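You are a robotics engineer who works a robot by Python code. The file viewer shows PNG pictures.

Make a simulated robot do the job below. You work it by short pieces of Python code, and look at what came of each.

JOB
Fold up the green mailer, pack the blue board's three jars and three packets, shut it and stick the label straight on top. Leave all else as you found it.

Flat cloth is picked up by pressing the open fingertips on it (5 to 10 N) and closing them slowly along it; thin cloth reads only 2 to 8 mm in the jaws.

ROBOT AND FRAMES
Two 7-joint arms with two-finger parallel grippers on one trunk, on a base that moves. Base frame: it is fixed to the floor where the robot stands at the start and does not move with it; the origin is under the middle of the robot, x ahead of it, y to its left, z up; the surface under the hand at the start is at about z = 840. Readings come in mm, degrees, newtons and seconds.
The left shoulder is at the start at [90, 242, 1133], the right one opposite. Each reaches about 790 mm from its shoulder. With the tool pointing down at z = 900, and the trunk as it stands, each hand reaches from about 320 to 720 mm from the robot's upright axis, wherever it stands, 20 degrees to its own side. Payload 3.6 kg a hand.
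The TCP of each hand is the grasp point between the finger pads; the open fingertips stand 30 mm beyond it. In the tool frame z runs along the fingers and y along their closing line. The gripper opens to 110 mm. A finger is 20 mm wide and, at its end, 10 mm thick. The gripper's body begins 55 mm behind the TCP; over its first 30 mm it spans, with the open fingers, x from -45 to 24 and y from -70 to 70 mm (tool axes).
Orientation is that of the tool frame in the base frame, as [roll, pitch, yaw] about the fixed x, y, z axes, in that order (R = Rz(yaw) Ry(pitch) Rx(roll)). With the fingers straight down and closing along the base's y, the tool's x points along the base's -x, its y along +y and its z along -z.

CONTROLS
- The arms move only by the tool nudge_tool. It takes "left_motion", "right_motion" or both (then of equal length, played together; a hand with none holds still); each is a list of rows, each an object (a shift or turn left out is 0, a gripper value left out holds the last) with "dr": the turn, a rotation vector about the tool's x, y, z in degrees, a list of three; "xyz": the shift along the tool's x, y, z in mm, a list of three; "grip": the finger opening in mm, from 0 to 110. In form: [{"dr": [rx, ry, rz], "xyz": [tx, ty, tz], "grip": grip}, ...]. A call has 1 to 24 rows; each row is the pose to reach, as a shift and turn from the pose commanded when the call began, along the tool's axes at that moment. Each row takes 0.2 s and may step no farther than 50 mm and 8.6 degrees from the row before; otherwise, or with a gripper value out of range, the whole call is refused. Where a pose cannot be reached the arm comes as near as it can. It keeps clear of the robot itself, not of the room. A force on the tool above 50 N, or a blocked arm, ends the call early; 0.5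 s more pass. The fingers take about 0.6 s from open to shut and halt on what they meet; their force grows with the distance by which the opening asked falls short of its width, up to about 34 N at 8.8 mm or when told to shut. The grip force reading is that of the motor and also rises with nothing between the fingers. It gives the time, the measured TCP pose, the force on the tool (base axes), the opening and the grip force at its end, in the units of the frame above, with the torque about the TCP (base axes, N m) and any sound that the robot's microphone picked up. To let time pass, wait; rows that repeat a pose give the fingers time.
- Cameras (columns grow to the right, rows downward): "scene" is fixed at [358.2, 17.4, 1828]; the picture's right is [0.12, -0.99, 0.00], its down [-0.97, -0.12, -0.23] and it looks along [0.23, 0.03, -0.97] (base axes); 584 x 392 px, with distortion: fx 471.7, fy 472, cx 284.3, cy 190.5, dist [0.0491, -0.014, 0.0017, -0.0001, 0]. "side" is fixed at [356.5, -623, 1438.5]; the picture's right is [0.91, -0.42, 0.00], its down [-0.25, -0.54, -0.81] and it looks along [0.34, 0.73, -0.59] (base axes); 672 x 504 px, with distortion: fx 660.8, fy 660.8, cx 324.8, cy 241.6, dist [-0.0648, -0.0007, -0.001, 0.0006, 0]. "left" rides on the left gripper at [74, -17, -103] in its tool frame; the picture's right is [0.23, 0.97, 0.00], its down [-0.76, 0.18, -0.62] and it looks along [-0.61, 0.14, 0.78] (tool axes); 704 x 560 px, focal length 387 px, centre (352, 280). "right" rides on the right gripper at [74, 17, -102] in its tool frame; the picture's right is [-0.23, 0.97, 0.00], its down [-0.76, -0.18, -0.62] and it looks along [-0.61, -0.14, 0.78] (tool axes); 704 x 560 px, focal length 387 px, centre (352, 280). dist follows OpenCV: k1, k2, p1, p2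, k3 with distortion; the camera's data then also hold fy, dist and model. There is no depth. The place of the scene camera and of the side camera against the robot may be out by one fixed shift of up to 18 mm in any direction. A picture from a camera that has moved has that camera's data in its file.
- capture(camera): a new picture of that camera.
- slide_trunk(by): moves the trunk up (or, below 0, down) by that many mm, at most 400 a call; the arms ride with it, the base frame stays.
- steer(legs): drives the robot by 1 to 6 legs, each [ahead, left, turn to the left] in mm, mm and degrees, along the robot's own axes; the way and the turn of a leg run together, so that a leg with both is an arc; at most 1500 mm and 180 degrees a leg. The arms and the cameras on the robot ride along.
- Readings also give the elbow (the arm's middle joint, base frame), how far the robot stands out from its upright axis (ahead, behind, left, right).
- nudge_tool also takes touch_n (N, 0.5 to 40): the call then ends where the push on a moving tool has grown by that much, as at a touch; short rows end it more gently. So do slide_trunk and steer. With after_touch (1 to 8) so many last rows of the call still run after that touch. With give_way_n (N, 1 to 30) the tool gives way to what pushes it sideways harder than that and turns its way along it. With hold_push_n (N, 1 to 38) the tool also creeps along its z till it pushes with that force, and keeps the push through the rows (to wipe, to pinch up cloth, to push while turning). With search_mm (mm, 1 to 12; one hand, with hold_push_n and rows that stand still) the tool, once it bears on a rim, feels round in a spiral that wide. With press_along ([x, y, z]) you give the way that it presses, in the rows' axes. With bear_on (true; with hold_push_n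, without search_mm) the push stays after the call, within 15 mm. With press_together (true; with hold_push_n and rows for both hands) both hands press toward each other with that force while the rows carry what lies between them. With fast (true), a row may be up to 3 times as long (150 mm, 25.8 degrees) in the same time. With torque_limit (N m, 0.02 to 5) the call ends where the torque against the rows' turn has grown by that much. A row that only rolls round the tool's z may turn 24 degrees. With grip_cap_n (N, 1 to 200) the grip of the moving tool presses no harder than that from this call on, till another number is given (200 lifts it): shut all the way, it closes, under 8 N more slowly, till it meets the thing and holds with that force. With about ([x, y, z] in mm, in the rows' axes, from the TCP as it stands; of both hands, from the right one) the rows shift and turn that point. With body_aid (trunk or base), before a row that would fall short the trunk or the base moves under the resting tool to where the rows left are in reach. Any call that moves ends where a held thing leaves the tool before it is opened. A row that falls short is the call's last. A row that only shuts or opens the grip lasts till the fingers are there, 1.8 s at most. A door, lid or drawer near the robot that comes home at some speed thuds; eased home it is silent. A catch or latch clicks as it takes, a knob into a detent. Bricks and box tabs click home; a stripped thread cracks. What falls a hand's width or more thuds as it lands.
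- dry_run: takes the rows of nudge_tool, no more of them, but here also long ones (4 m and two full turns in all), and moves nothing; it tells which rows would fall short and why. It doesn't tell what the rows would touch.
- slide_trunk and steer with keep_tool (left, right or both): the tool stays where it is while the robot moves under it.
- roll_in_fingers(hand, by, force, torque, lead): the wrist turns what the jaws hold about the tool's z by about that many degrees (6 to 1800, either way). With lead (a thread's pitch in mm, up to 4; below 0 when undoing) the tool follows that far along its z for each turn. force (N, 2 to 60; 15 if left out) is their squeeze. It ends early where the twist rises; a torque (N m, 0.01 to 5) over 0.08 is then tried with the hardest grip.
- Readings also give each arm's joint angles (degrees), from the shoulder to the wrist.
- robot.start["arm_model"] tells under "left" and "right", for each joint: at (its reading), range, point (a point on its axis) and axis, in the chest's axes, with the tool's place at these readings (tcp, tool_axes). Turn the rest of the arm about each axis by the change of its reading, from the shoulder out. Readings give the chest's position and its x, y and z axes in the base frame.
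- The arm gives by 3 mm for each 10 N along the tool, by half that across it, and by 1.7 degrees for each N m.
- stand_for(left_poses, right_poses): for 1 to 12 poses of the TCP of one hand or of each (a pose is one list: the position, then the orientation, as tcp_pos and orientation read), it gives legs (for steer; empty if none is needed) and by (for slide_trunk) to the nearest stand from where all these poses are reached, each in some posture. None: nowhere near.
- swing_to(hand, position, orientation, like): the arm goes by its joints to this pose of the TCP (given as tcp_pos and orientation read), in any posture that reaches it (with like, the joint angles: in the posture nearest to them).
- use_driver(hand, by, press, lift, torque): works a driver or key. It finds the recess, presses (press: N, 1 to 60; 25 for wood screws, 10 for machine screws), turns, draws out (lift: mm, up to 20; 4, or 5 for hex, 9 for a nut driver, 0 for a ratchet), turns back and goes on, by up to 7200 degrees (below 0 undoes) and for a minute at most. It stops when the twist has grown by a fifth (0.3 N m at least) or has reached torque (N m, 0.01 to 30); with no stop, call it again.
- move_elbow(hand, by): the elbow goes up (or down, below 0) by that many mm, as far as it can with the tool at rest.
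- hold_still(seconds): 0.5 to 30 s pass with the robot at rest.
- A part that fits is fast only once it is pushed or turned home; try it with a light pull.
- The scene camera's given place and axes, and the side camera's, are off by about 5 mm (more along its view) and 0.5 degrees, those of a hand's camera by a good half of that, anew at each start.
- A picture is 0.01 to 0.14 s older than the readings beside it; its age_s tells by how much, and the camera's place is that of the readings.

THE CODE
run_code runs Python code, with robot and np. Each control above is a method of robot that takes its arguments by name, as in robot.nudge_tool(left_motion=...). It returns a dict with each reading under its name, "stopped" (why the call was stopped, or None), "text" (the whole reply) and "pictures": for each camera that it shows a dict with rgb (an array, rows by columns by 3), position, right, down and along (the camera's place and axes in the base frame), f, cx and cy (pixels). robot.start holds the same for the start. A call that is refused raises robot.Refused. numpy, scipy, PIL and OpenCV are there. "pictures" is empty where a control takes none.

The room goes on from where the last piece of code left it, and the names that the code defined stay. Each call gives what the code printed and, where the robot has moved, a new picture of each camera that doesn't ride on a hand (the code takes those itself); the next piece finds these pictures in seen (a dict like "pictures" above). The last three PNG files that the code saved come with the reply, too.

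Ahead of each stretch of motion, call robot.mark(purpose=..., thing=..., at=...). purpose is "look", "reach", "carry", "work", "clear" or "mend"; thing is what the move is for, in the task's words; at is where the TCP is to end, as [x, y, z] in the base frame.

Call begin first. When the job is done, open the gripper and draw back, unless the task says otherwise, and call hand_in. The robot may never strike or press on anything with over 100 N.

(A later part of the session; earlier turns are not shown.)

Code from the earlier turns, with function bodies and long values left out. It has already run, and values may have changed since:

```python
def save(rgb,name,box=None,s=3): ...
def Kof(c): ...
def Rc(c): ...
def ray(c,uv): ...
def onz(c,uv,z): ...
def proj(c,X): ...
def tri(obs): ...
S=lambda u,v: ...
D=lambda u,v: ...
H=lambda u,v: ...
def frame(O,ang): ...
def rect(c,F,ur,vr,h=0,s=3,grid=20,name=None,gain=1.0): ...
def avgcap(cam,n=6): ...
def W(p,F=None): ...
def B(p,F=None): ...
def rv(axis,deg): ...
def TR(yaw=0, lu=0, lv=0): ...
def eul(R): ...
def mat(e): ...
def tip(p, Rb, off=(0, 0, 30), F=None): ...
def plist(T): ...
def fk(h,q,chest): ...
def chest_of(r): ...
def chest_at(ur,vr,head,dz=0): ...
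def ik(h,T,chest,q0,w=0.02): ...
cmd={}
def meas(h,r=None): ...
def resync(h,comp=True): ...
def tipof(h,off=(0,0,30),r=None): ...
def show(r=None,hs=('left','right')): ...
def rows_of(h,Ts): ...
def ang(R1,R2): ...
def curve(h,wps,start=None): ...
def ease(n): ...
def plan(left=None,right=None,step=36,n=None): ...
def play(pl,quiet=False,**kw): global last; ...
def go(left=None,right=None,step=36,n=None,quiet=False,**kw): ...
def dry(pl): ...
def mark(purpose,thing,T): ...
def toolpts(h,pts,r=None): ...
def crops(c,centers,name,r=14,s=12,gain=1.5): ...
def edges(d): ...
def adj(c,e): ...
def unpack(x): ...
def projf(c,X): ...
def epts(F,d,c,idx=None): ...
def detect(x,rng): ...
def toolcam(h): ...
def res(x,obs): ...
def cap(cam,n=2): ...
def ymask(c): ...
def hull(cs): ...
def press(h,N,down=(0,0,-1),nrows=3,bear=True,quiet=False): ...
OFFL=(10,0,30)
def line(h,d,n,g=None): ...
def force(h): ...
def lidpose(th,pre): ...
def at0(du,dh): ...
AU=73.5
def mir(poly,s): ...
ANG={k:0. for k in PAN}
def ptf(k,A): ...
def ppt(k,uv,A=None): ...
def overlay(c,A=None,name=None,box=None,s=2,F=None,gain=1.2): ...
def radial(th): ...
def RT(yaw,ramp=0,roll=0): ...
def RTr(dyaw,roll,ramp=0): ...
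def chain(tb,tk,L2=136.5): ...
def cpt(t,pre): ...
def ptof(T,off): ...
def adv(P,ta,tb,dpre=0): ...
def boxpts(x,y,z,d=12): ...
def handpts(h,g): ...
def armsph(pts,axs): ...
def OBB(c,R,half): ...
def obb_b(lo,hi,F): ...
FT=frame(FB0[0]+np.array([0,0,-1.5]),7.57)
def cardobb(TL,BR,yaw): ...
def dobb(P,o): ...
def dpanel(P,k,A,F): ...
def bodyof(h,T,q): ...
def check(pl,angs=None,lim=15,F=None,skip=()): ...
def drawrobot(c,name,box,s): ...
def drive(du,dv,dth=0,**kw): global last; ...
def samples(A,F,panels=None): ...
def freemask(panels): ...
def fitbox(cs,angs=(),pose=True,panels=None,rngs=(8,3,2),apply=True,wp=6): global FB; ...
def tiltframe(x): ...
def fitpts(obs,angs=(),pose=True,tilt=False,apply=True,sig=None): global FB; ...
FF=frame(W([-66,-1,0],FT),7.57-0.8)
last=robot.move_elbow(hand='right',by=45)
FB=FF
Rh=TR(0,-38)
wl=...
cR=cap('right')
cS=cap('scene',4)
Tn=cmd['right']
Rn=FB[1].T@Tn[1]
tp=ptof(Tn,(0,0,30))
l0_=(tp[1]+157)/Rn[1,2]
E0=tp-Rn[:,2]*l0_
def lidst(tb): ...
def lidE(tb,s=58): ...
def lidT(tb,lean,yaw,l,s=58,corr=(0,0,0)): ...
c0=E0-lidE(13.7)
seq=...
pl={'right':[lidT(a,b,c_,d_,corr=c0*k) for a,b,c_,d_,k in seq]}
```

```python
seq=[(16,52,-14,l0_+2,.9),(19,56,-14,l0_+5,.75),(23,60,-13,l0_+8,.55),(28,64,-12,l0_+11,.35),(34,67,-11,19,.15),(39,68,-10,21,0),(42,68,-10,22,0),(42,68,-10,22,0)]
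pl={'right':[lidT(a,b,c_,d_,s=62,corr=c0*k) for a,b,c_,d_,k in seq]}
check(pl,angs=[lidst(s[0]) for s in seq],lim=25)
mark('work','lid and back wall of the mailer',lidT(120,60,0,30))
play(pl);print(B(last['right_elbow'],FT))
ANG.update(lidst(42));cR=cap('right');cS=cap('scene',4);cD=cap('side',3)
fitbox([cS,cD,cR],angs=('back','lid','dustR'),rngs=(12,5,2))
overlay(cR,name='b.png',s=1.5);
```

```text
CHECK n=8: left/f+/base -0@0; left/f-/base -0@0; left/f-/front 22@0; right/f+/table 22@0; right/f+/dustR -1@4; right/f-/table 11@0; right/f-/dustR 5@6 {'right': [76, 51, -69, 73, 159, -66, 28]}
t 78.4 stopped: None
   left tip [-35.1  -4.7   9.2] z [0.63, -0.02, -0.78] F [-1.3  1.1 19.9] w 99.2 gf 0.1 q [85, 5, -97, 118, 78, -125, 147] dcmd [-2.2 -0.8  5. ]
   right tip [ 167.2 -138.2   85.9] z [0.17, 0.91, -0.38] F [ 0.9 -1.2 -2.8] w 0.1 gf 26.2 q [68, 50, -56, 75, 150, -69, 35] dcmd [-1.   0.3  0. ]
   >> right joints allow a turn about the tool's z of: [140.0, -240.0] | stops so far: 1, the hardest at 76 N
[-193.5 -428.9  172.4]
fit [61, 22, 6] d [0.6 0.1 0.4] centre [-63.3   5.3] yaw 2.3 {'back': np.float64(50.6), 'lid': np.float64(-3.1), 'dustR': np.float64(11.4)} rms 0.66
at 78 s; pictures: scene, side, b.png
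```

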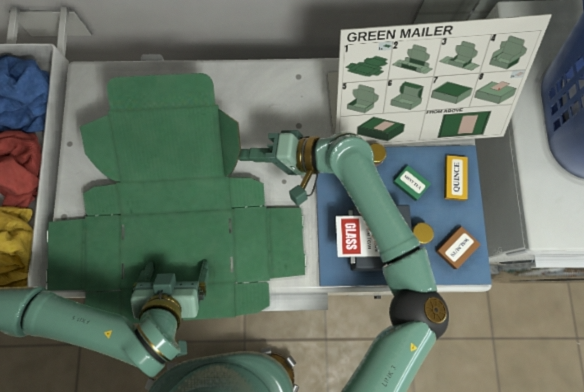

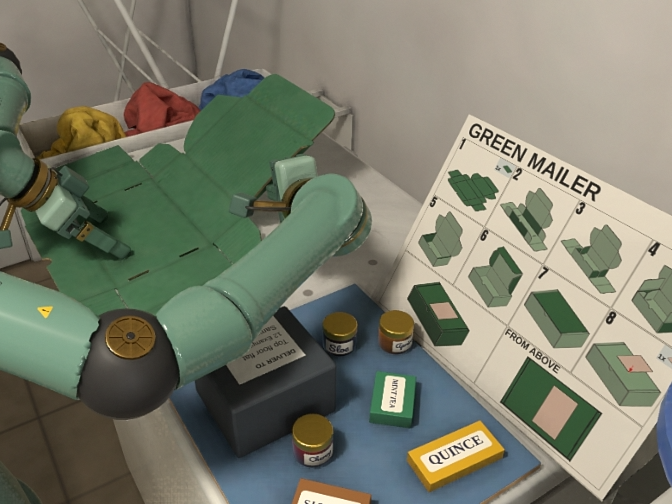

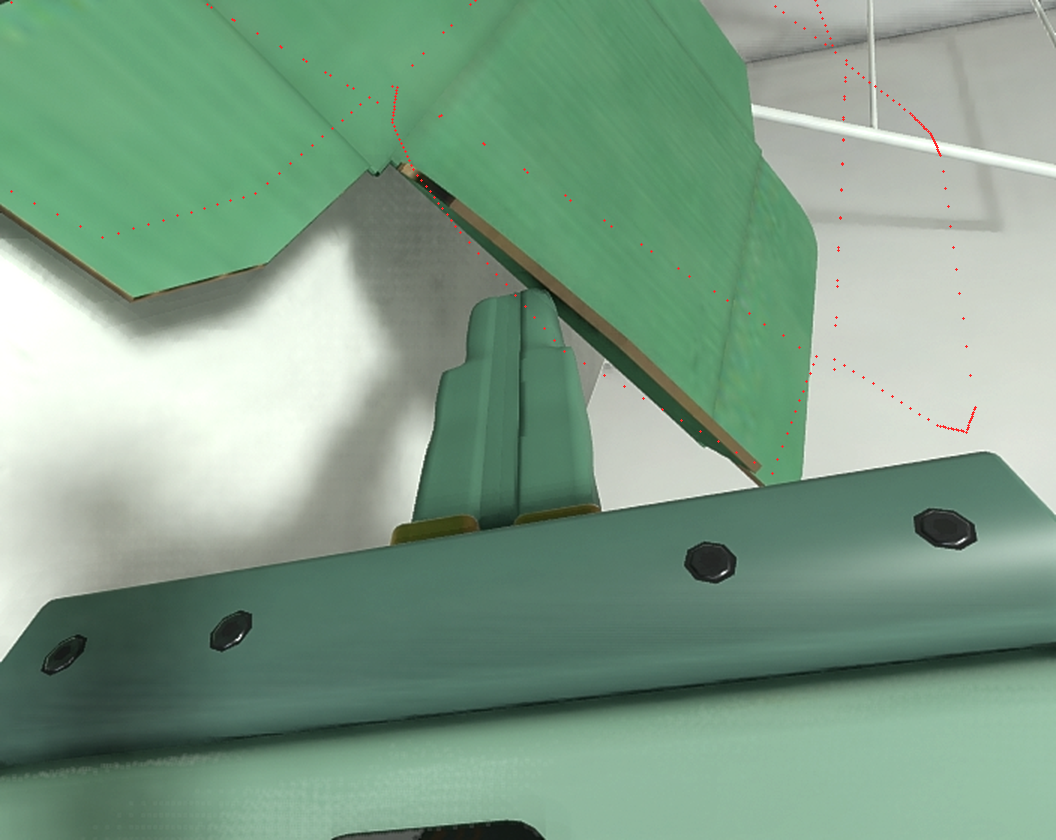

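```python
ANG.update({'back':28,'lid':5,'dustR':40})
Rp=lambda x,y,s=1.5:(x/s,y/s)
fitpts([(cR,'bearR',(137,-157),Rp(266,264)),(cR,'bearR',(124,-182.3),Rp(133,298)),(cR,'back',(142,-113),Rp(375,174)),(cR,'dustR',(259.2,-163.6),Rp(758,468)),(cR,'lid',(287.5,104.5),Rp(762,153)),(cR,'dustL',(259.2,163.6),Rp(747,68))],angs=('back','lid','dustR'),pose=False)
fitbox([cS,cD,cR],angs=('back','lid','dustR'),rngs=(4,2))
overlay(cR,name='b.png',s=1.5);overlay(cS,name='a.png',box=(30,50,350,330),s=3.5);
```

```text
pose [-63.3   5.3   2.3   0.    0. ] {'back': 34.0, 'lid': -0.5, 'dustR': 45.8} res [-4.1 -3.5 -4.2 -2.7 -4.4 -3.4 -4.3 -4.  -2.6 -5.1 -4.2 -5.3]
fit [101, 42, 36] d [ 0.4 -0.1  0. ] centre [-62.8   5.2] yaw 2.3 {'back': np.float64(34.7), 'lid': np.float64(-0.8), 'dustR': np.float64(47.6)} rms 0.89
at 78 s; pictures: b.png, a.png
```

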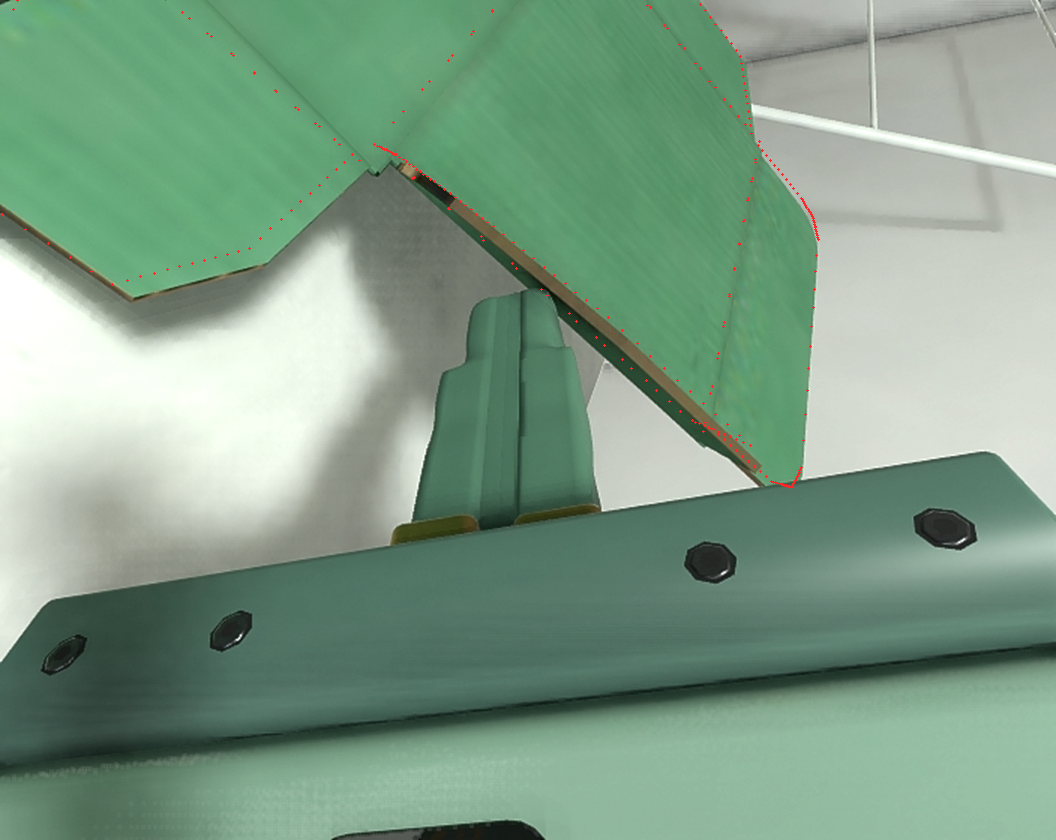

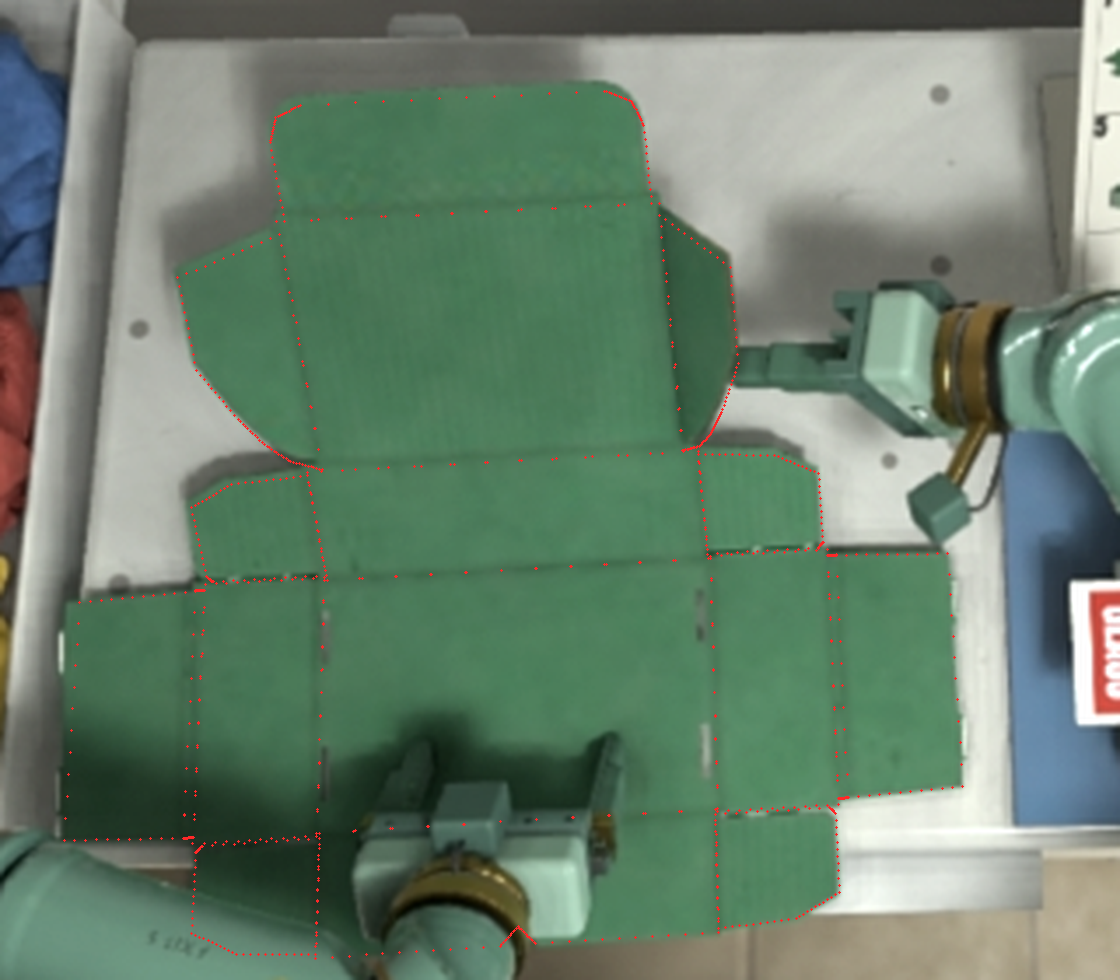

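```python
def lidT2(tb,s,v,n,lean,yaw):
    t=np.radians(tb);p=[AU+s*np.cos(t)-n*np.sin(t),v,0.8+s*np.sin(t)+n*np.cos(t)]
    return (*tip(p,rv([0,0,1],yaw)@TR(0,0,-lean)),0)
seqA=[(34.5,126,-134,8,66,-10),(34.5,128,-126,-5,63,-10),(34.5,130,-117,-16,61,-10),(34.5,132,-106,-23,59,-10),(34.5,134,-95,-24,58,-10),(36,135,-86,-21,58,-10)]
anA=[dict(back=b,lid=0,dustR=d) for b,d in [(33,46),(32,43),(31,39),(30,35),(30,32),(32,32)]]
seqB=[(t,135,-85,-16,58,y) for t,y in [(41,-9),(49,-7),(58,-5),(67,-3),(76,-1),(84,1),(90,2),(93,3),(93,3)]]
anB=[dict(back=s[0]-3,lid=4,dustR=32) for s in seqB]
pl={'right':[lidT2(*s) for s in seqA+seqB]}
check(pl,angs=anA+anB,lim=25);dry(pl)
```

```text
CHECK n=15: left/f+/base 1@0; left/f-/base 1@0; left/f-/front 22@0; right/f+/dustR -1@9; right/f-/dustR -1@5; right/f+/lid -1@4; right/f-/lid -1@9; right/body/dustR -1@9 {'right': [79, 52, -64, 93, 146, -76, 52]}
DRY: every row is in reach
at 78 s; pictures: scene, side
```

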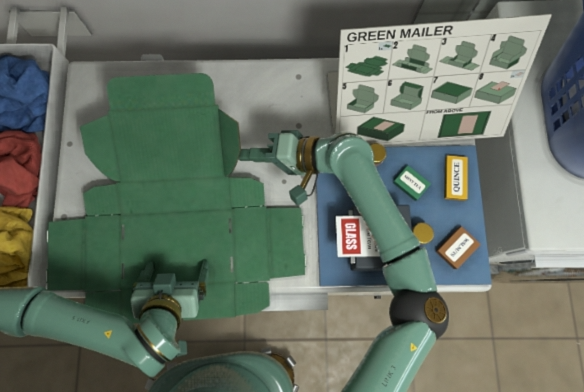

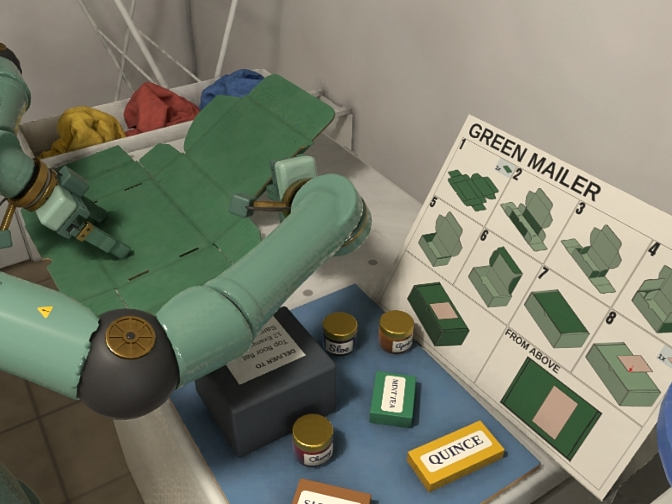

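```python
seqA=[(34.5,126,-134,8,66,-10),(34.5,128,-126,-5,64,-9),(34.5,130,-117,-16,62,-8),(34.5,132,-108,-22,61,-7),(34.5,134,-100,-23,60,-6),(36,135,-97,-20,60,-6),(41,135,-97,-16,60,-5),(46,135,-97,-16,60,-4),(48,135,-97,-16,60,-4),(48,135,-97,-16,60,-4)]
anA=[dict(back=b,lid=0,dustR=d) for b,d in [(33,46),(32,43),(31,39),(30,35),(30,33),(33,33),(40,33),(45,33),(47,33),(47,33)]]
pl={'right':[lidT2(*s) for s in seqA]}
check(pl,angs=anA,lim=25)
play(pl);print(B(last['right_elbow'],FT))
ANG.update(anA[-1]);cR=cap('right');cS=cap('scene',4);cD=cap('side',3)
fitbox([cS,cD,cR],angs=('back','lid','dustR'),rngs=(8,4,2))
overlay(cR,name='b.png',s=1.5);overlay(cS,name='a.png',box=(30,50,350,330),s=3.5);
```

```text
CHECK n=10: left/f+/base 1@0; left/f-/base 1@0; left/f-/front 22@0; right/f+/dustR -1@8; right/f-/dustR 4@8; right/f+/lid -1@8; right/f-/lid 4@5; right/body/dustR 2@8 {'right': [78, 41, -62, 67, 146, -78, 41]}
t 80.5 stopped: None
   left tip [-34.8  -3.3   7.5] z [0.63, -0.02, -0.78] F [ 2.   0.8 17.2] w 99.2 gf 0.0 q [85, 5, -98, 118, 77, -125, 147] dcmd [-0.9  0.3  3.2]
   right tip [173.7 -99.1  91.7] z [0.06, 0.86, -0.5] F [-1.4 -0.1  0.7] w 0.1 gf 26.7 q [77, 41, -61, 67, 146, -79, 42] dcmd [-2.1 -2.   1.4]
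   >> right joints allow a turn about the tool's z of: [140.0, -240.0] | stops so far: 1, the hardest at 76 N
[-159.6 -387.9  189.1]
fit [108, 39, 1] d [-0.3  0.6  0.1] centre [-63.1   5.8] yaw 2.45 {'back': np.float64(4.1), 'lid': np.float64(44.3), 'dustR': np.float64(49.3)} rms 0.65
at 81 s; pictures: scene, side, b.png, a.png
```

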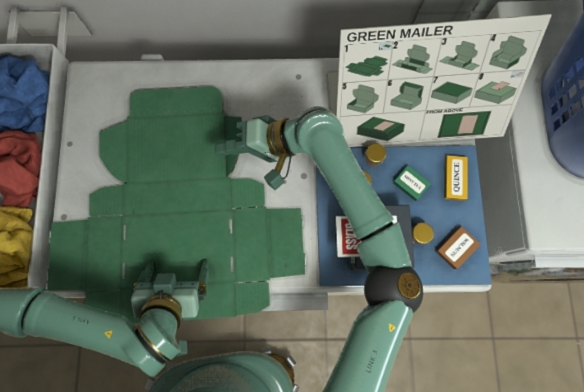

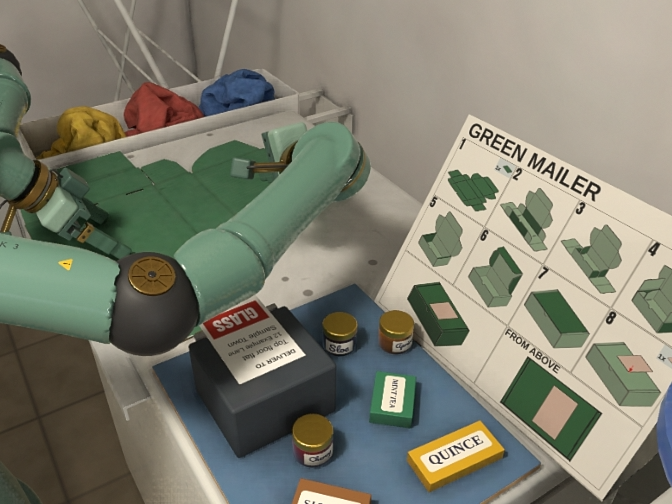

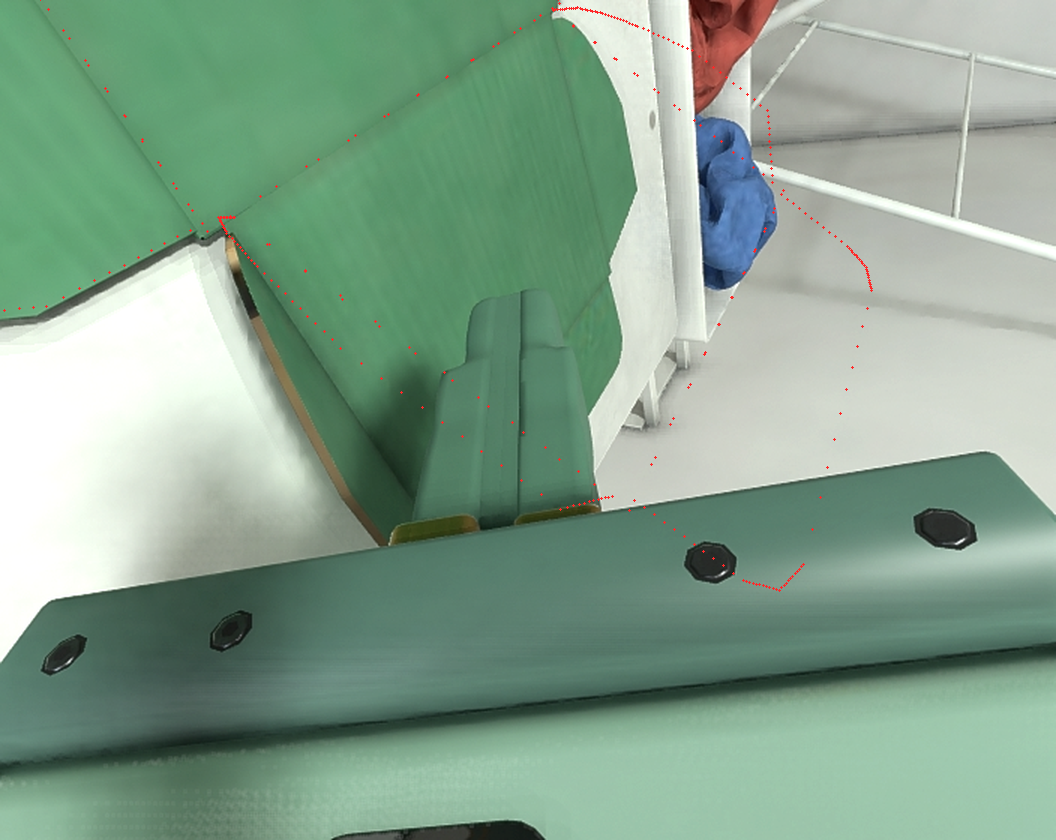

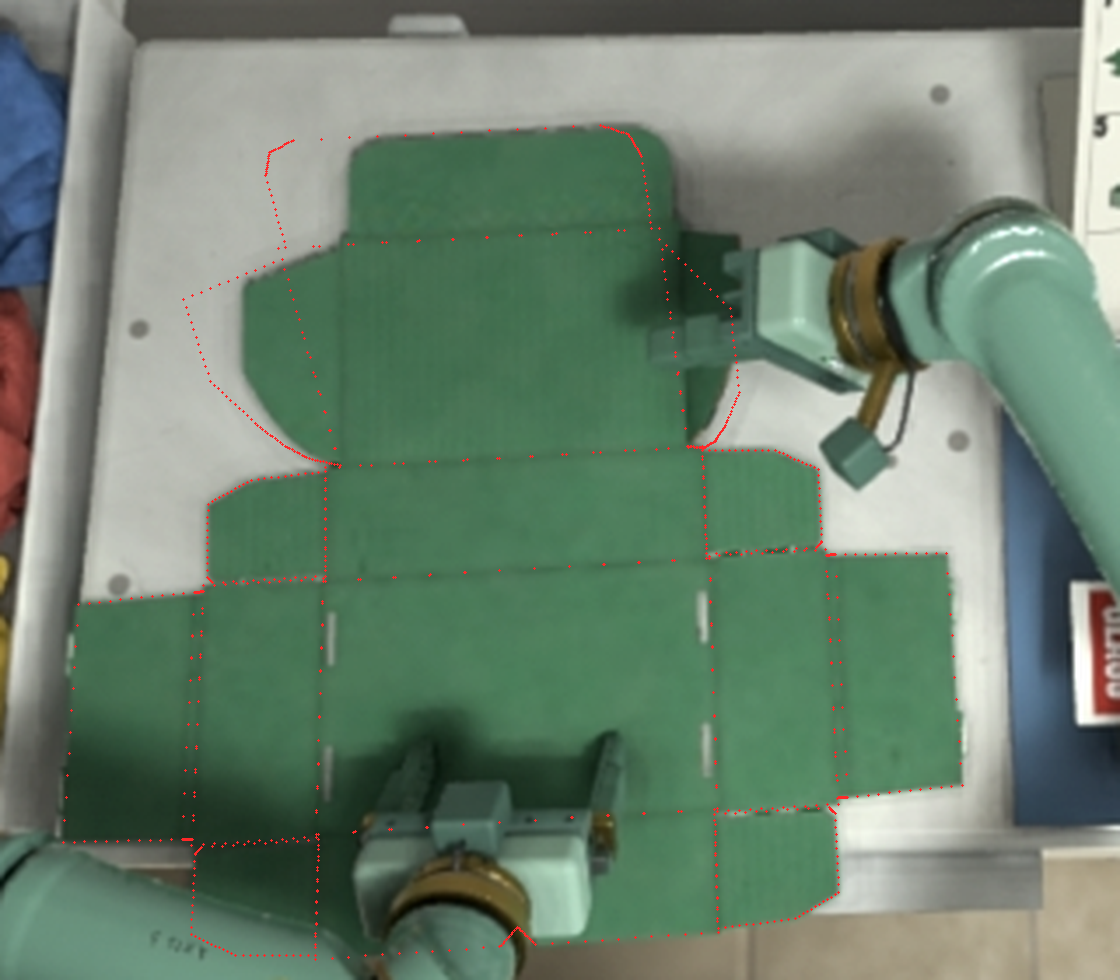

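```python
ANG.update({'back':1,'lid':0,'dustR':50})
fitbox([cS,cD,cR],angs=('back','lid','dustR'),rngs=(6,3,2))
overlay(cR,name='b.png',s=1.5);overlay(cS,name='a.png',box=(130,60,330,230),s=5);
```

```text
fit [155, 59, 41] d [ 0.3  0.2 -0. ] centre [-62.9   6. ] yaw 2.41 {'back': np.float64(3.1), 'lid': np.float64(-0.2), 'dustR': np.float64(47.2)} rms 0.67
at 81 s; pictures: b.png, a.png
```

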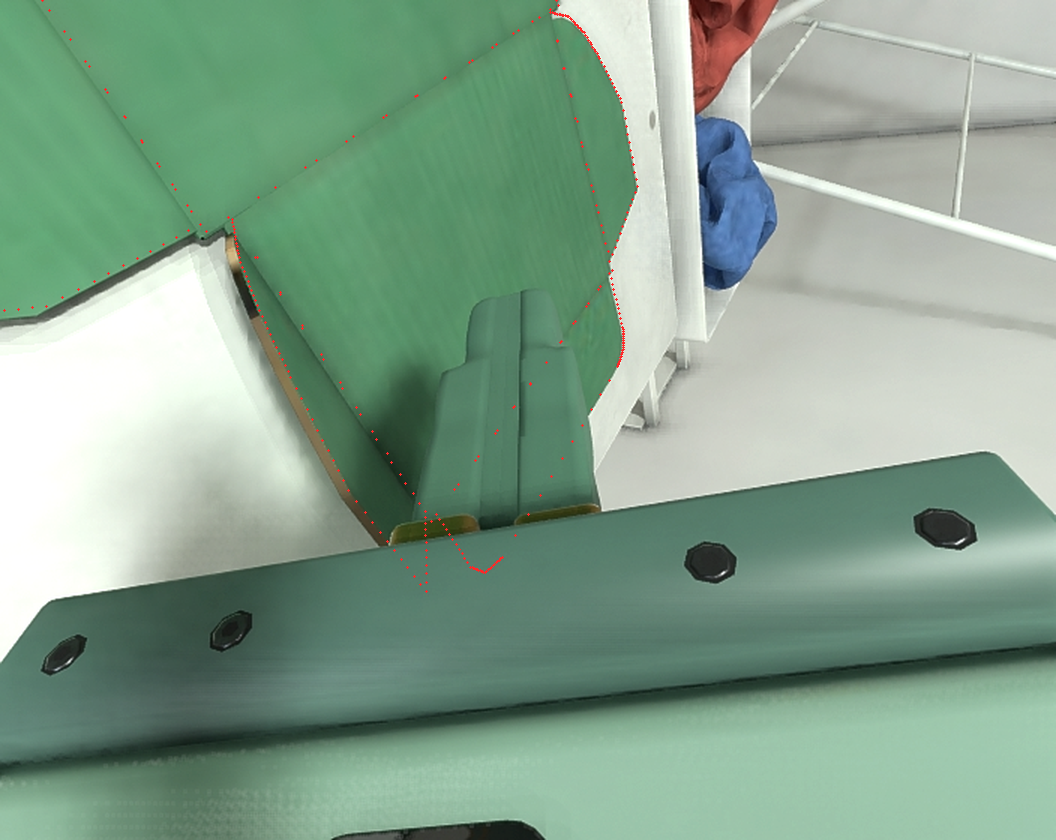

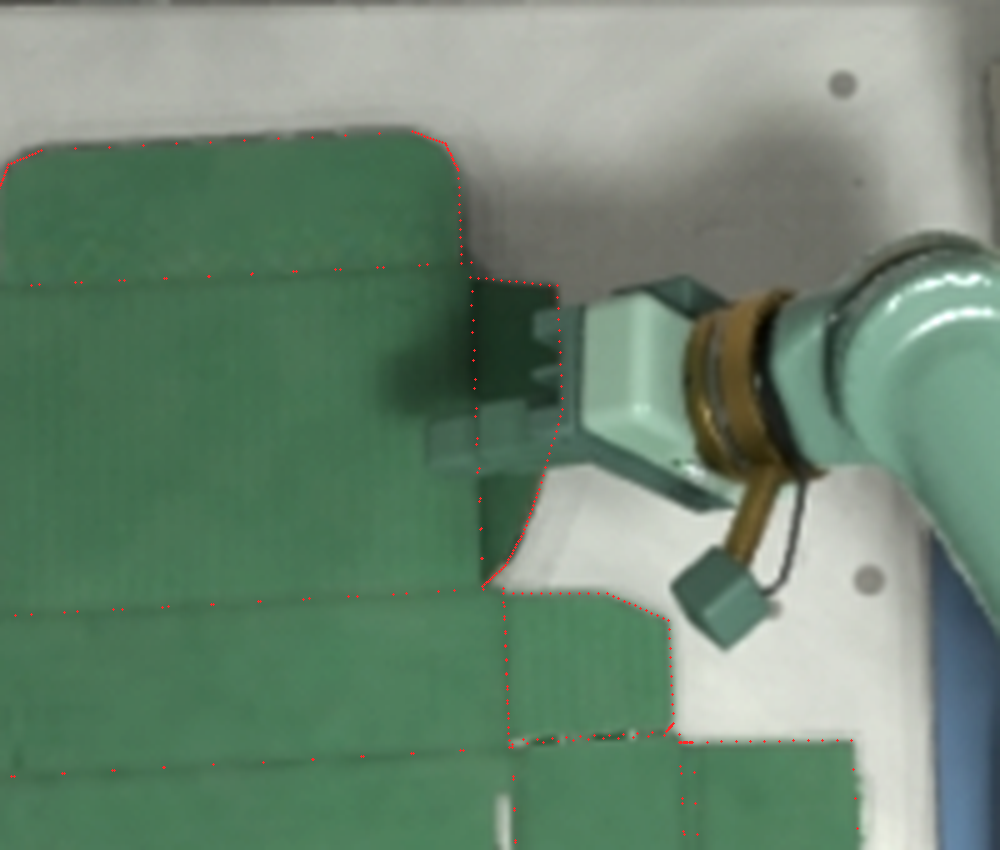

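```python
GP=(0,0,14)
def flapT(tb,ph,sig,g,out=0,side='dustR',tl=0):
    A=dict(ANG);A.update({'back':tb,'lid':tl,side:ph});R,t=ptf(side,A)
    Rb=R@rv([0,0,1],sig)@TR(0,0,-90);P=R@np.array([214,-147.6,0])+t-Rb[:,2]*out
    return (*tip(P,Rb,GP),g)
print(np.round(FB[1].T@flapT(120,-15,30,0)[1],2).tolist())
appr=[(*tip([195,-150,85],rv([0,0,1],-3)@TR(0,0,-52)),20),flapT(3,47,5,26,out=45),flapT(3,47,5,26,out=20),flapT(3,47,5,26)]
plA=plan(right=appr,step=18);check(plA,lim=20);dry(plA)
tb_=[3,5,9,15,22,29,36,43,50,57,64,71,78,85,92,99,106,112,117,121,123]
ph_=np.interp(tb_,[3,30,60,90,123],[47,43,28,5,-20]);sg_=np.interp(tb_,[3,30,90,123],[5,6,26,30])
pl={'right':[flapT(a,b,c_,0) for a,b,c_ in zip(tb_,ph_,sg_)]};an=[dict(back=a,dustR=b) for a,b in zip(tb_,ph_)]
check(pl,angs=an,lim=25)
```

```text
[[0.55, -0.84, 0.06], [-0.48, -0.26, 0.84], [-0.69, -0.48, -0.55]]
CHECK n=11: right/f-/dustR 14@10; right/arm/card 15@7; right/f+/dustR 14@7; right/f-/table 11@10 {'right': [87, 23, -68, 31, 143, -100, 34]}
DRY: every row is in reach
CHECK n=21: left/f+/base -0@0; left/f-/base -0@0; left/f-/front 22@0; right/f+/dustR 1@0; right/f-/table 20@0; right/f-/dustR 1@18; right/f+/lid 23@20; right/f-/lid 23@20; right/cam/label 14@16 {'right': [49, 60, -32, 113, 134, -81, -62]}
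at 81 s; pictures: scene, side
```

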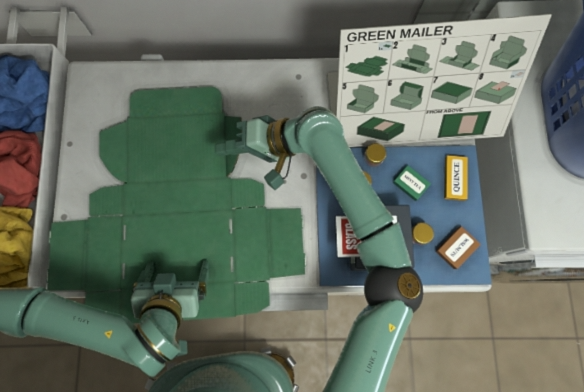

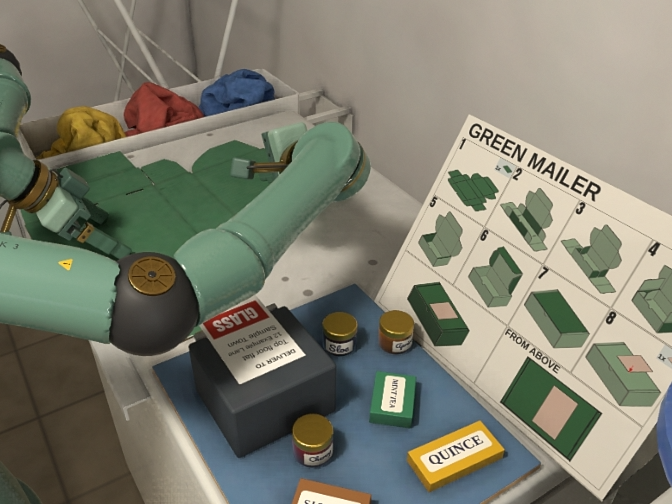

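```python
appr=[(*tip([195,-143,82],rv([0,0,1],-4)@TR(0,0,-52)),20),flapT(3,47,2,26,out=40),flapT(3,47,2,26,out=20),flapT(3,47,2,26)]
plA=plan(right=appr,step=18);check(plA,lim=20)
mark('reach','side flap of the lid',appr[-1])
play(plA);print(B(last['right_elbow'],FT))
cR=cap('right');overlay(cR,name='b.png',s=1.5);
```

```text
CHECK n=11: right/f-/dustR 14@10; right/f+/dustR 13@7; right/f-/table 11@10 {'right': [85, 28, -68, 41, 140, -93, 36]}
t 83.1 stopped: None
   left tip [-34.8  -4.    7.5] z [0.63, -0.02, -0.78] F [ 1.3  1.3 17. ] w 99.2 gf 0.1 q [85, 5, -98, 118, 77, -125, 147] dcmd [-0.9  0.3  3.2]
   right tip [ 209.8 -124.9   30.5] z [0.0, 0.68, -0.73] F [ 0.8  0.1 -0.3] w 25.9 gf 0.1 q [84, 29, -67, 43, 139, -93, 37] dcmd [-2.3 -2.   2.2]
   >> right joints allow a turn about the tool's z of: [140.0, -220.0] | stops so far: 1, the hardest at 76 N
[-123.1 -326.8  203.6]
at 83 s; pictures: scene, side, b.png
```

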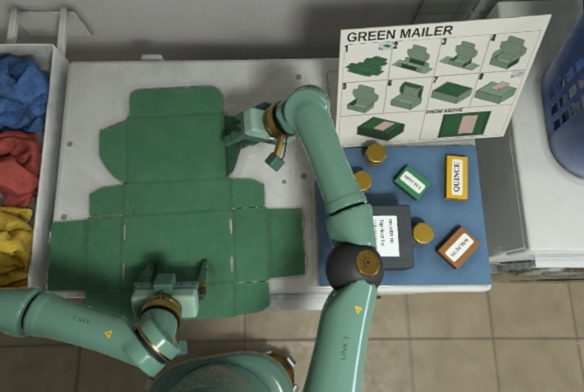

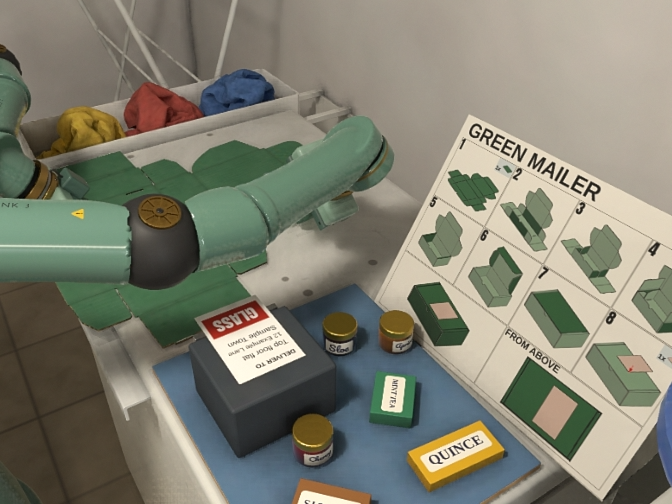

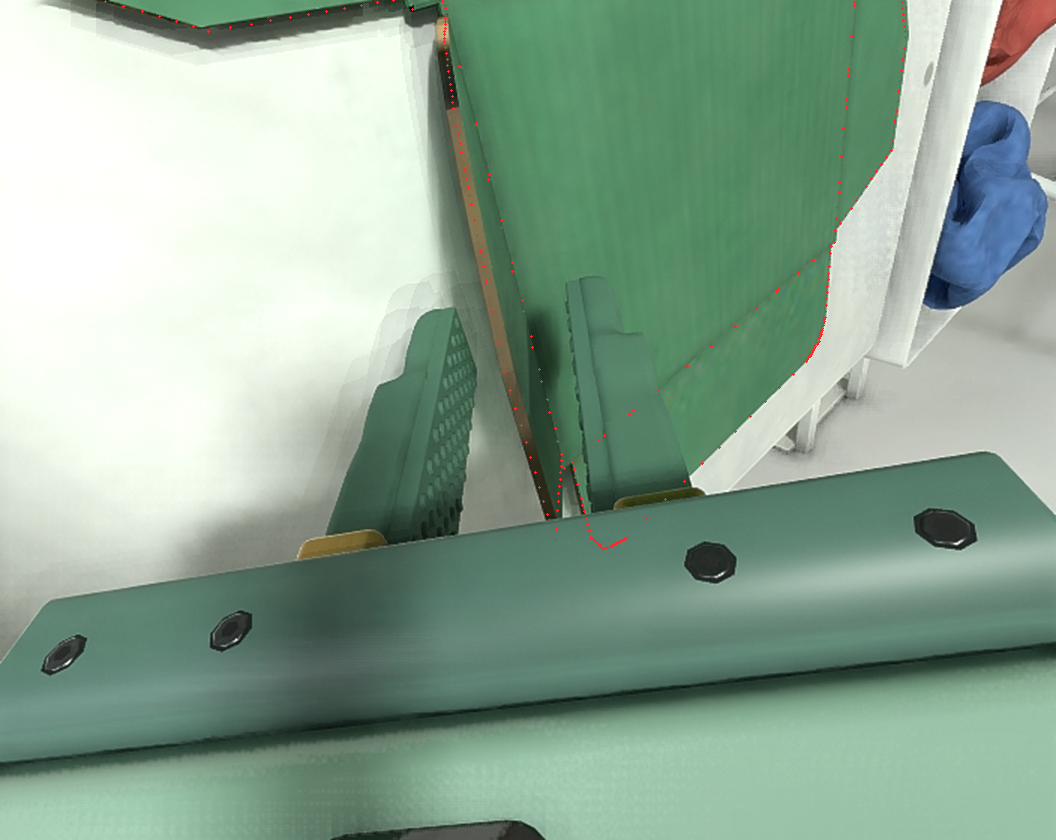

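```python
cmd['right']=(cmd['right'][0]+FB[1]@np.array([-1.7,-0.6,1.3]),cmd['right'][1])
press('left',27,nrows=2,quiet=True)
play({'right':[flapT(3,47,2,0)]*4},grip_cap_n=16)
mark('work','lid and back wall of the mailer',flapT(120,-18,28,0))
def fs(tb): return float(np.interp(tb,[3,30,60,90,123],[47,43,28,5,-20])),float(np.interp(tb,[3,30,90,123],[2,3,25,30]))
tb_=[4.5,8,14,21,28,35,42,49,54,56,56]
play({'right':[flapT(t,*fs(t),0) for t in tb_]});print(B(last['right_elbow'],FT))
ANG.update(back=56,lid=0,dustR=fs(56)[0]);cR=cap('right');cS=cap('scene',4);cD=cap('side',3)
fitbox([cS,cD,cR],angs=('back','lid','dustR'),rngs=(6,3,2))
overlay(cR,name='b.png',s=1.5);overlay(cS,name='a.png',box=(30,50,350,330),s=3.5);
```

```text
t 85.0 stopped: None
   left tip [-34.9  -4.1   7.4] z [0.63, -0.03, -0.77] F [ 1.5  4.  28.9] w 99.2 gf 0.1 q [85, 5, -98, 118, 77, -125, 147] dcmd [-1.4  0.3  5.8]
   right tip [ 212.8 -123.3   29.9] z [0.01, 0.68, -0.74] F [ 0.1 -2.5  0.2] w 2.2 gf 33.6 q [84, 28, -67, 42, 138, -93, 37] dcmd [ 0.4 -0.3  1.8]
   >> right joints allow a turn about the tool's z of: [140.0, -220.0] | stops so far: 1, the hardest at 76 N
t 87.2 stopped: None
   left tip [-35.  -5.   8.] z [0.63, -0.03, -0.77] F [-1.2  3.  28.2] w 99.2 gf 0.1 q [85, 5, -98, 118, 77, -125, 147] dcmd [-1.5 -0.7  6.4]
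   right tip [ 139.2 -129.5  123.3] z [0.3, 0.84, -0.45] F [ 1.5 -2.3 -4.9] w 2.4 gf 16.5 q [64, 56, -49, 95, 128, -59, 1] dcmd [ 0.1 -1.1  1. ]
   >> right joints allow a turn about the tool's z of: [200.0, -190.0] | stops so far: 1, the hardest at 76 N
[-218.6 -458.1  180.5]
fit [111, 91, 49] d [0.9 0.4 0.2] centre [-62.    6.4] yaw 2.66 {'back': np.float64(56.5), 'lid': np.float64(0.0), 'dustR': np.float64(28.4)} rms 0.85
at 87 s; pictures: scene, side, b.png, a.png
```

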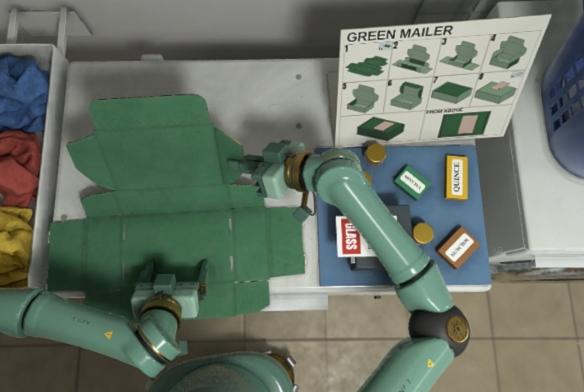

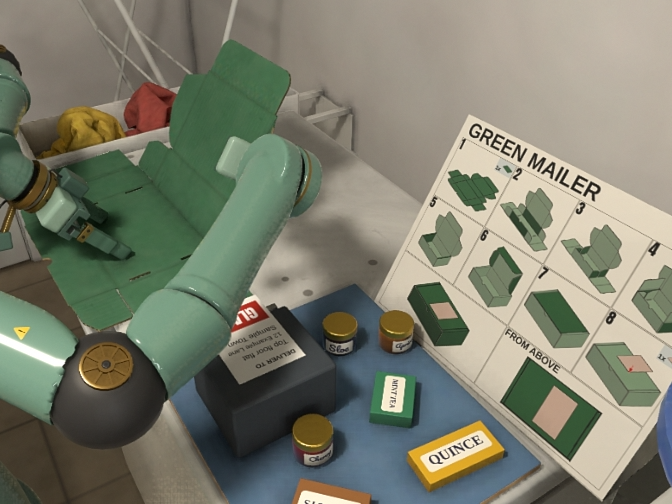

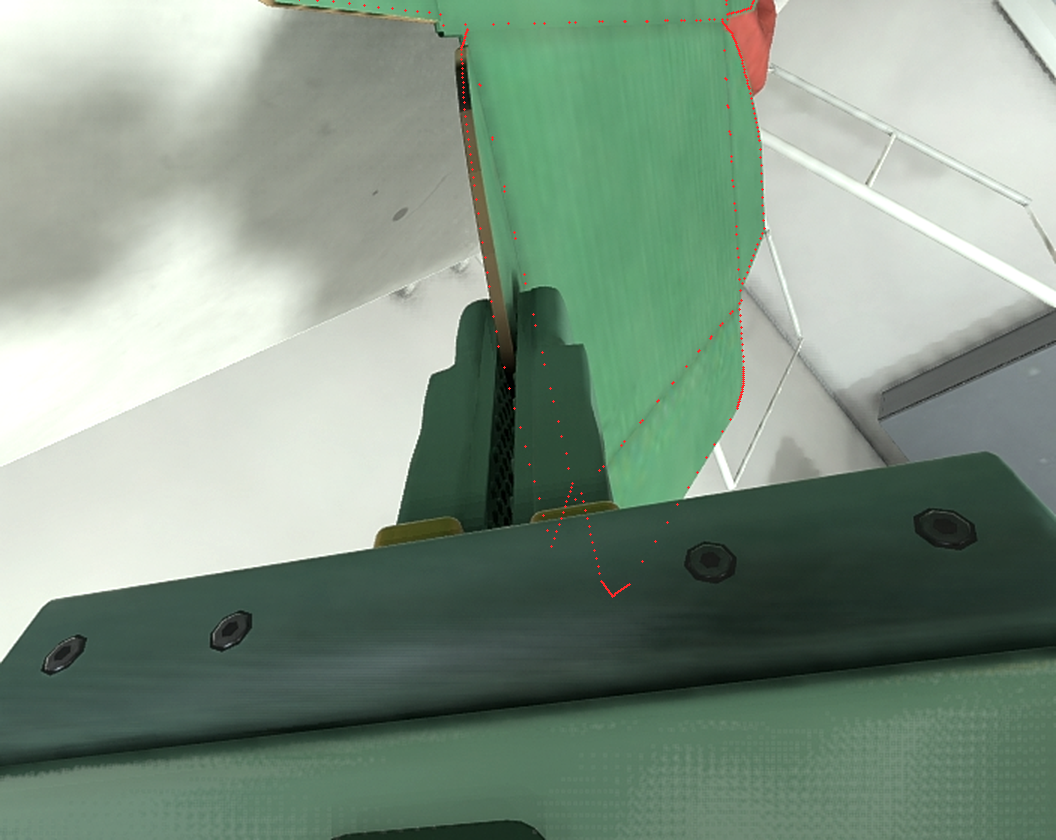

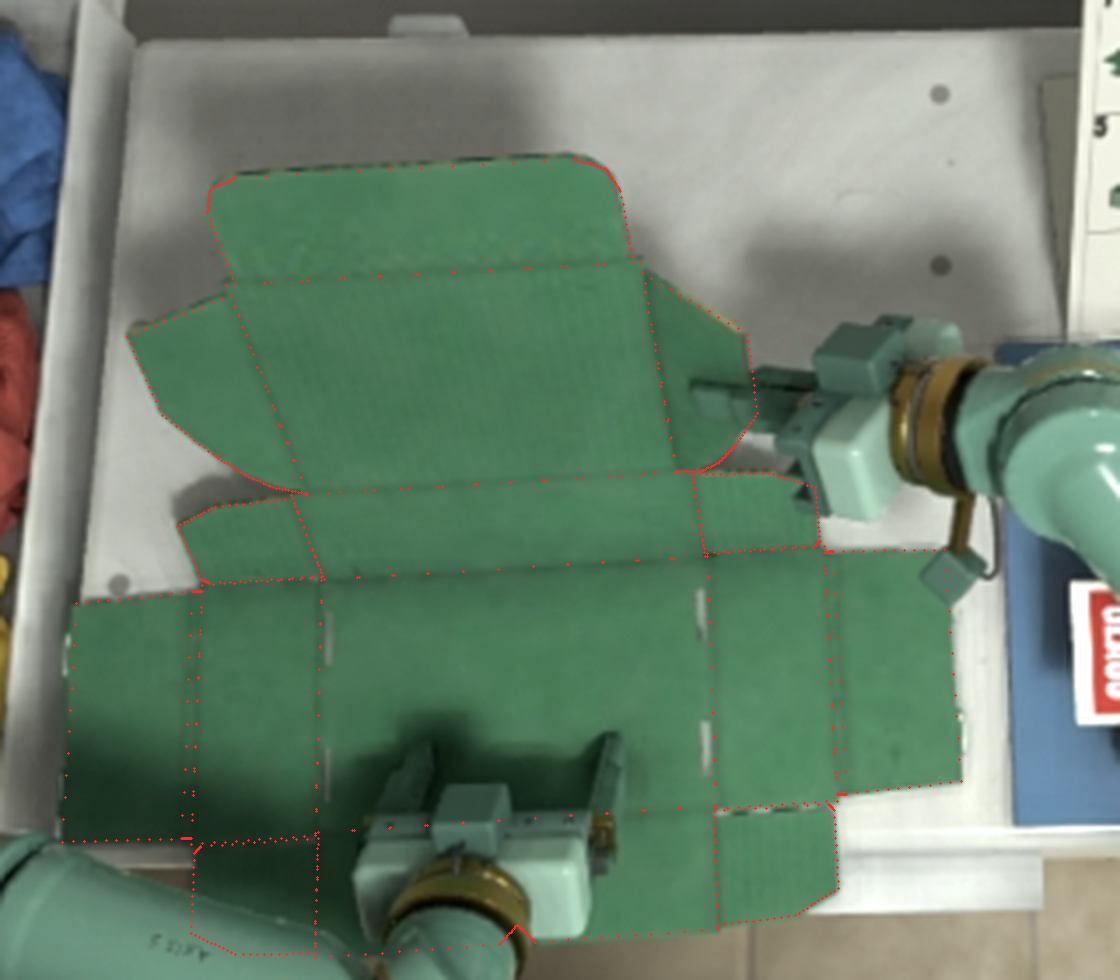

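```python
tb_=[58,63,70,77,84,91,98,105,111,116,120,122,122]
pl={'right':[flapT(t,*fs(t),0) for t in tb_]};an=[dict(back=t,dustR=fs(t)[0]) for t in tb_]
check(pl,angs=an,lim=28);dry(pl)
play({'right':pl['right'][:6]});print(B(last['right_elbow'],FT))
check({'right':pl['right'][6:]},angs=an[6:],lim=28)
```

```text
CHECK n=13: left/f+/base 0@0; left/f+/front 25@0; left/f-/base 0@0; left/f-/front 21@0; right/f+/lid 24@11; right/f+/dustR 1@6; right/f-/lid 24@9; right/f-/dustR 1@0; right/cam/label 13@7; right/cam/stand 26@6 {'right': [50, 60, -32, 112, 135, -82, -62]}
DRY: every row is in reach
Traceback (most recent call last):
  File "code55", line 5, in <module>
    play({'right':pl['right'][:6]});print(B(last['right_elbow'],FT))
    ~~~~^^^^^^^^^^^^^^^^^^^^^^^^^^^
  File "code9", line 56, in play
    last=robot.nudge_tool(**args,**kw);LOG.append({k:v for k,v in last.items() if k!='pictures'})
Refused: row 5 steps farther than a row can; nothing moved
at 87 s; pictures: scene, side
```

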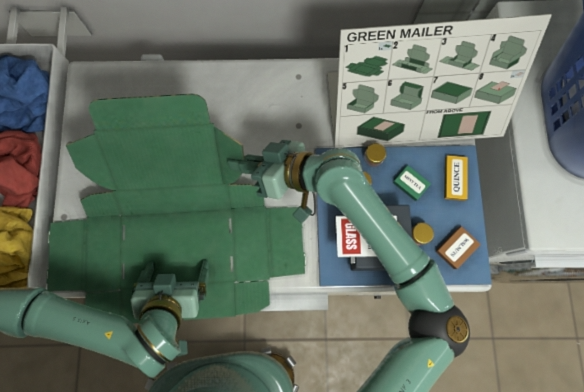

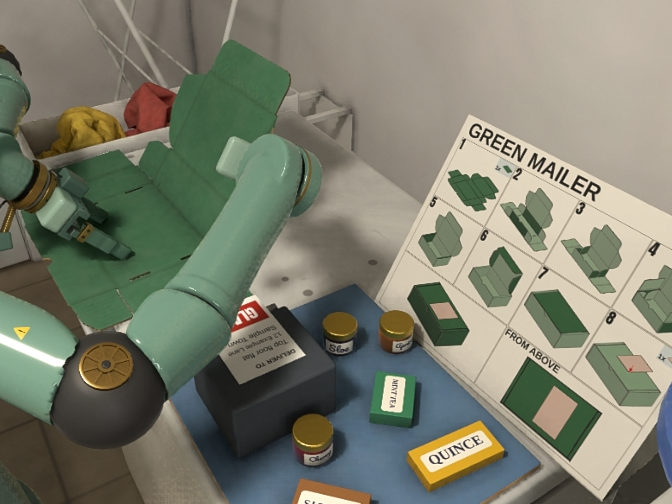

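```python
def fs(tb): return float(np.interp(tb,[3,30,60,90,123],[47,43,28,5,-20])),float(np.interp(tb,[3,30,56,95,123],[2,3,12.5,30,33]))
tb_=[58,62,67.5,73,78.5,84,89.5,95,100.5,106,111.5,116,120,122,122]
pl={'right':[flapT(t,*fs(t),0) for t in tb_]};an=[dict(back=t,dustR=fs(t)[0]) for t in tb_]
check(pl,angs=an,lim=28)
play({'right':pl['right'][:7]});print(B(last['right_elbow'],FT))
check({'right':pl['right'][7:]},angs=an[7:],lim=28)
```

```text
CHECK n=15: left/f+/base 0@0; left/f+/front 25@0; left/f-/base 0@0; left/f-/front 21@0; right/f+/lid 24@9; right/f+/dustR 1@8; right/f-/lid 24@8; right/f-/dustR 1@0; right/cam/label 21@9 {'right': [52, 61, -34, 114, 132, -81, -60]}
t 89.1 stopped: None
   left tip [-36.   -5.2   8.2] z [0.63, -0.03, -0.77] F [ 0.3  3.  26.3] w 99.2 gf 0.1 q [85, 6, -98, 118, 77, -125, 147] dcmd [-1.5 -0.7  6.6]
   right tip [  72.6 -137.6  135.8] z [0.09, 0.88, -0.46] F [ 3.  -5.5 -4.5] w 2.4 gf 16.7 q [58, 58, -39, 100, 140, -76, -34] dcmd [ 0.4 -4.3  1.7]
   >> right joints allow a turn about the tool's z of: [230.0, -190.0] | stops so far: 1, the hardest at 76 N
[-234.7 -465.2  171.5]
CHECK n=8: left/f+/base 0@0; left/f+/front 25@0; left/f-/base 0@0; left/f-/front 21@0; right/f+/lid 24@2; right/f+/dustR 1@1; right/f-/lid 24@1; right/f-/dustR 1@6; right/cam/label 21@2 {'right': [52, 61, -33, 114, 132, -81, -59]}
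at 89 s; pictures: scene, side
```

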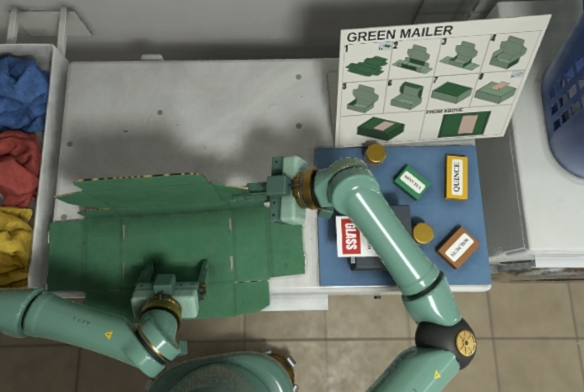

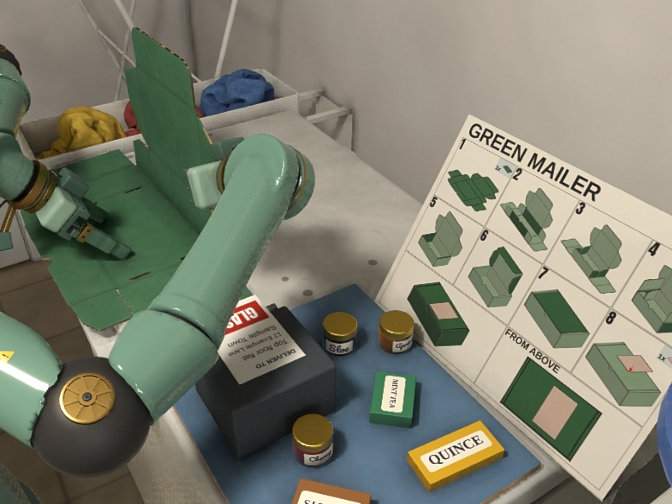

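```python
def rel(T,t): 
    a=np.radians(t);return (T[0]+FB[1]@np.array([-1.2*np.cos(a),-2.0,-1.2*np.sin(a)]),T[1],T[2])
play({'right':[rel(flapT(t,*fs(t),0),t) for t in tb_[7:]]});print(B(last['right_elbow'],FT))
ANG.update(back=122,lid=0,dustR=-19);cR=cap('right');cS=cap('scene',4);cD=cap('side',3)
fitbox([cS,cD,cR],angs=('back','lid','dustR'),rngs=(6,3,2))
overlay(cR,name='b.png',s=1.5);overlay(cD,name='a.png',box=(0,0,400,400),s=2.8);
```

```text
t 90.8 stopped: None
   left tip [-38.5  -5.4   5.9] z [0.63, -0.03, -0.78] F [-1.8  5.4 27.5] w 99.2 gf 0.2 q [85, 6, -98, 119, 77, -125, 146] dcmd [-4.  -0.6  4.4]
   right tip [  12.4 -136.   118.3] z [0.06, 0.8, -0.6] F [ 4.3 -7.5 -2.8] w 2.5 gf 15.8 q [52, 62, -34, 114, 133, -80, -61] dcmd [-0.4 -1.7  1.4]
   >> right joints allow a turn about the tool's z of: [250.0, -160.0] | stops so far: 1, the hardest at 76 N
[-258.  -486.9  172.9]
fit [66, 83, 52] d [-2.8 -0.5 -0.7] centre [-64.8   5.8] yaw 1.99 {'back': np.float64(116.5), 'lid': np.float64(6.3), 'dustR': np.float64(-14.6)} rms 0.76
at 91 s; pictures: scene, side, b.png, a.png
```

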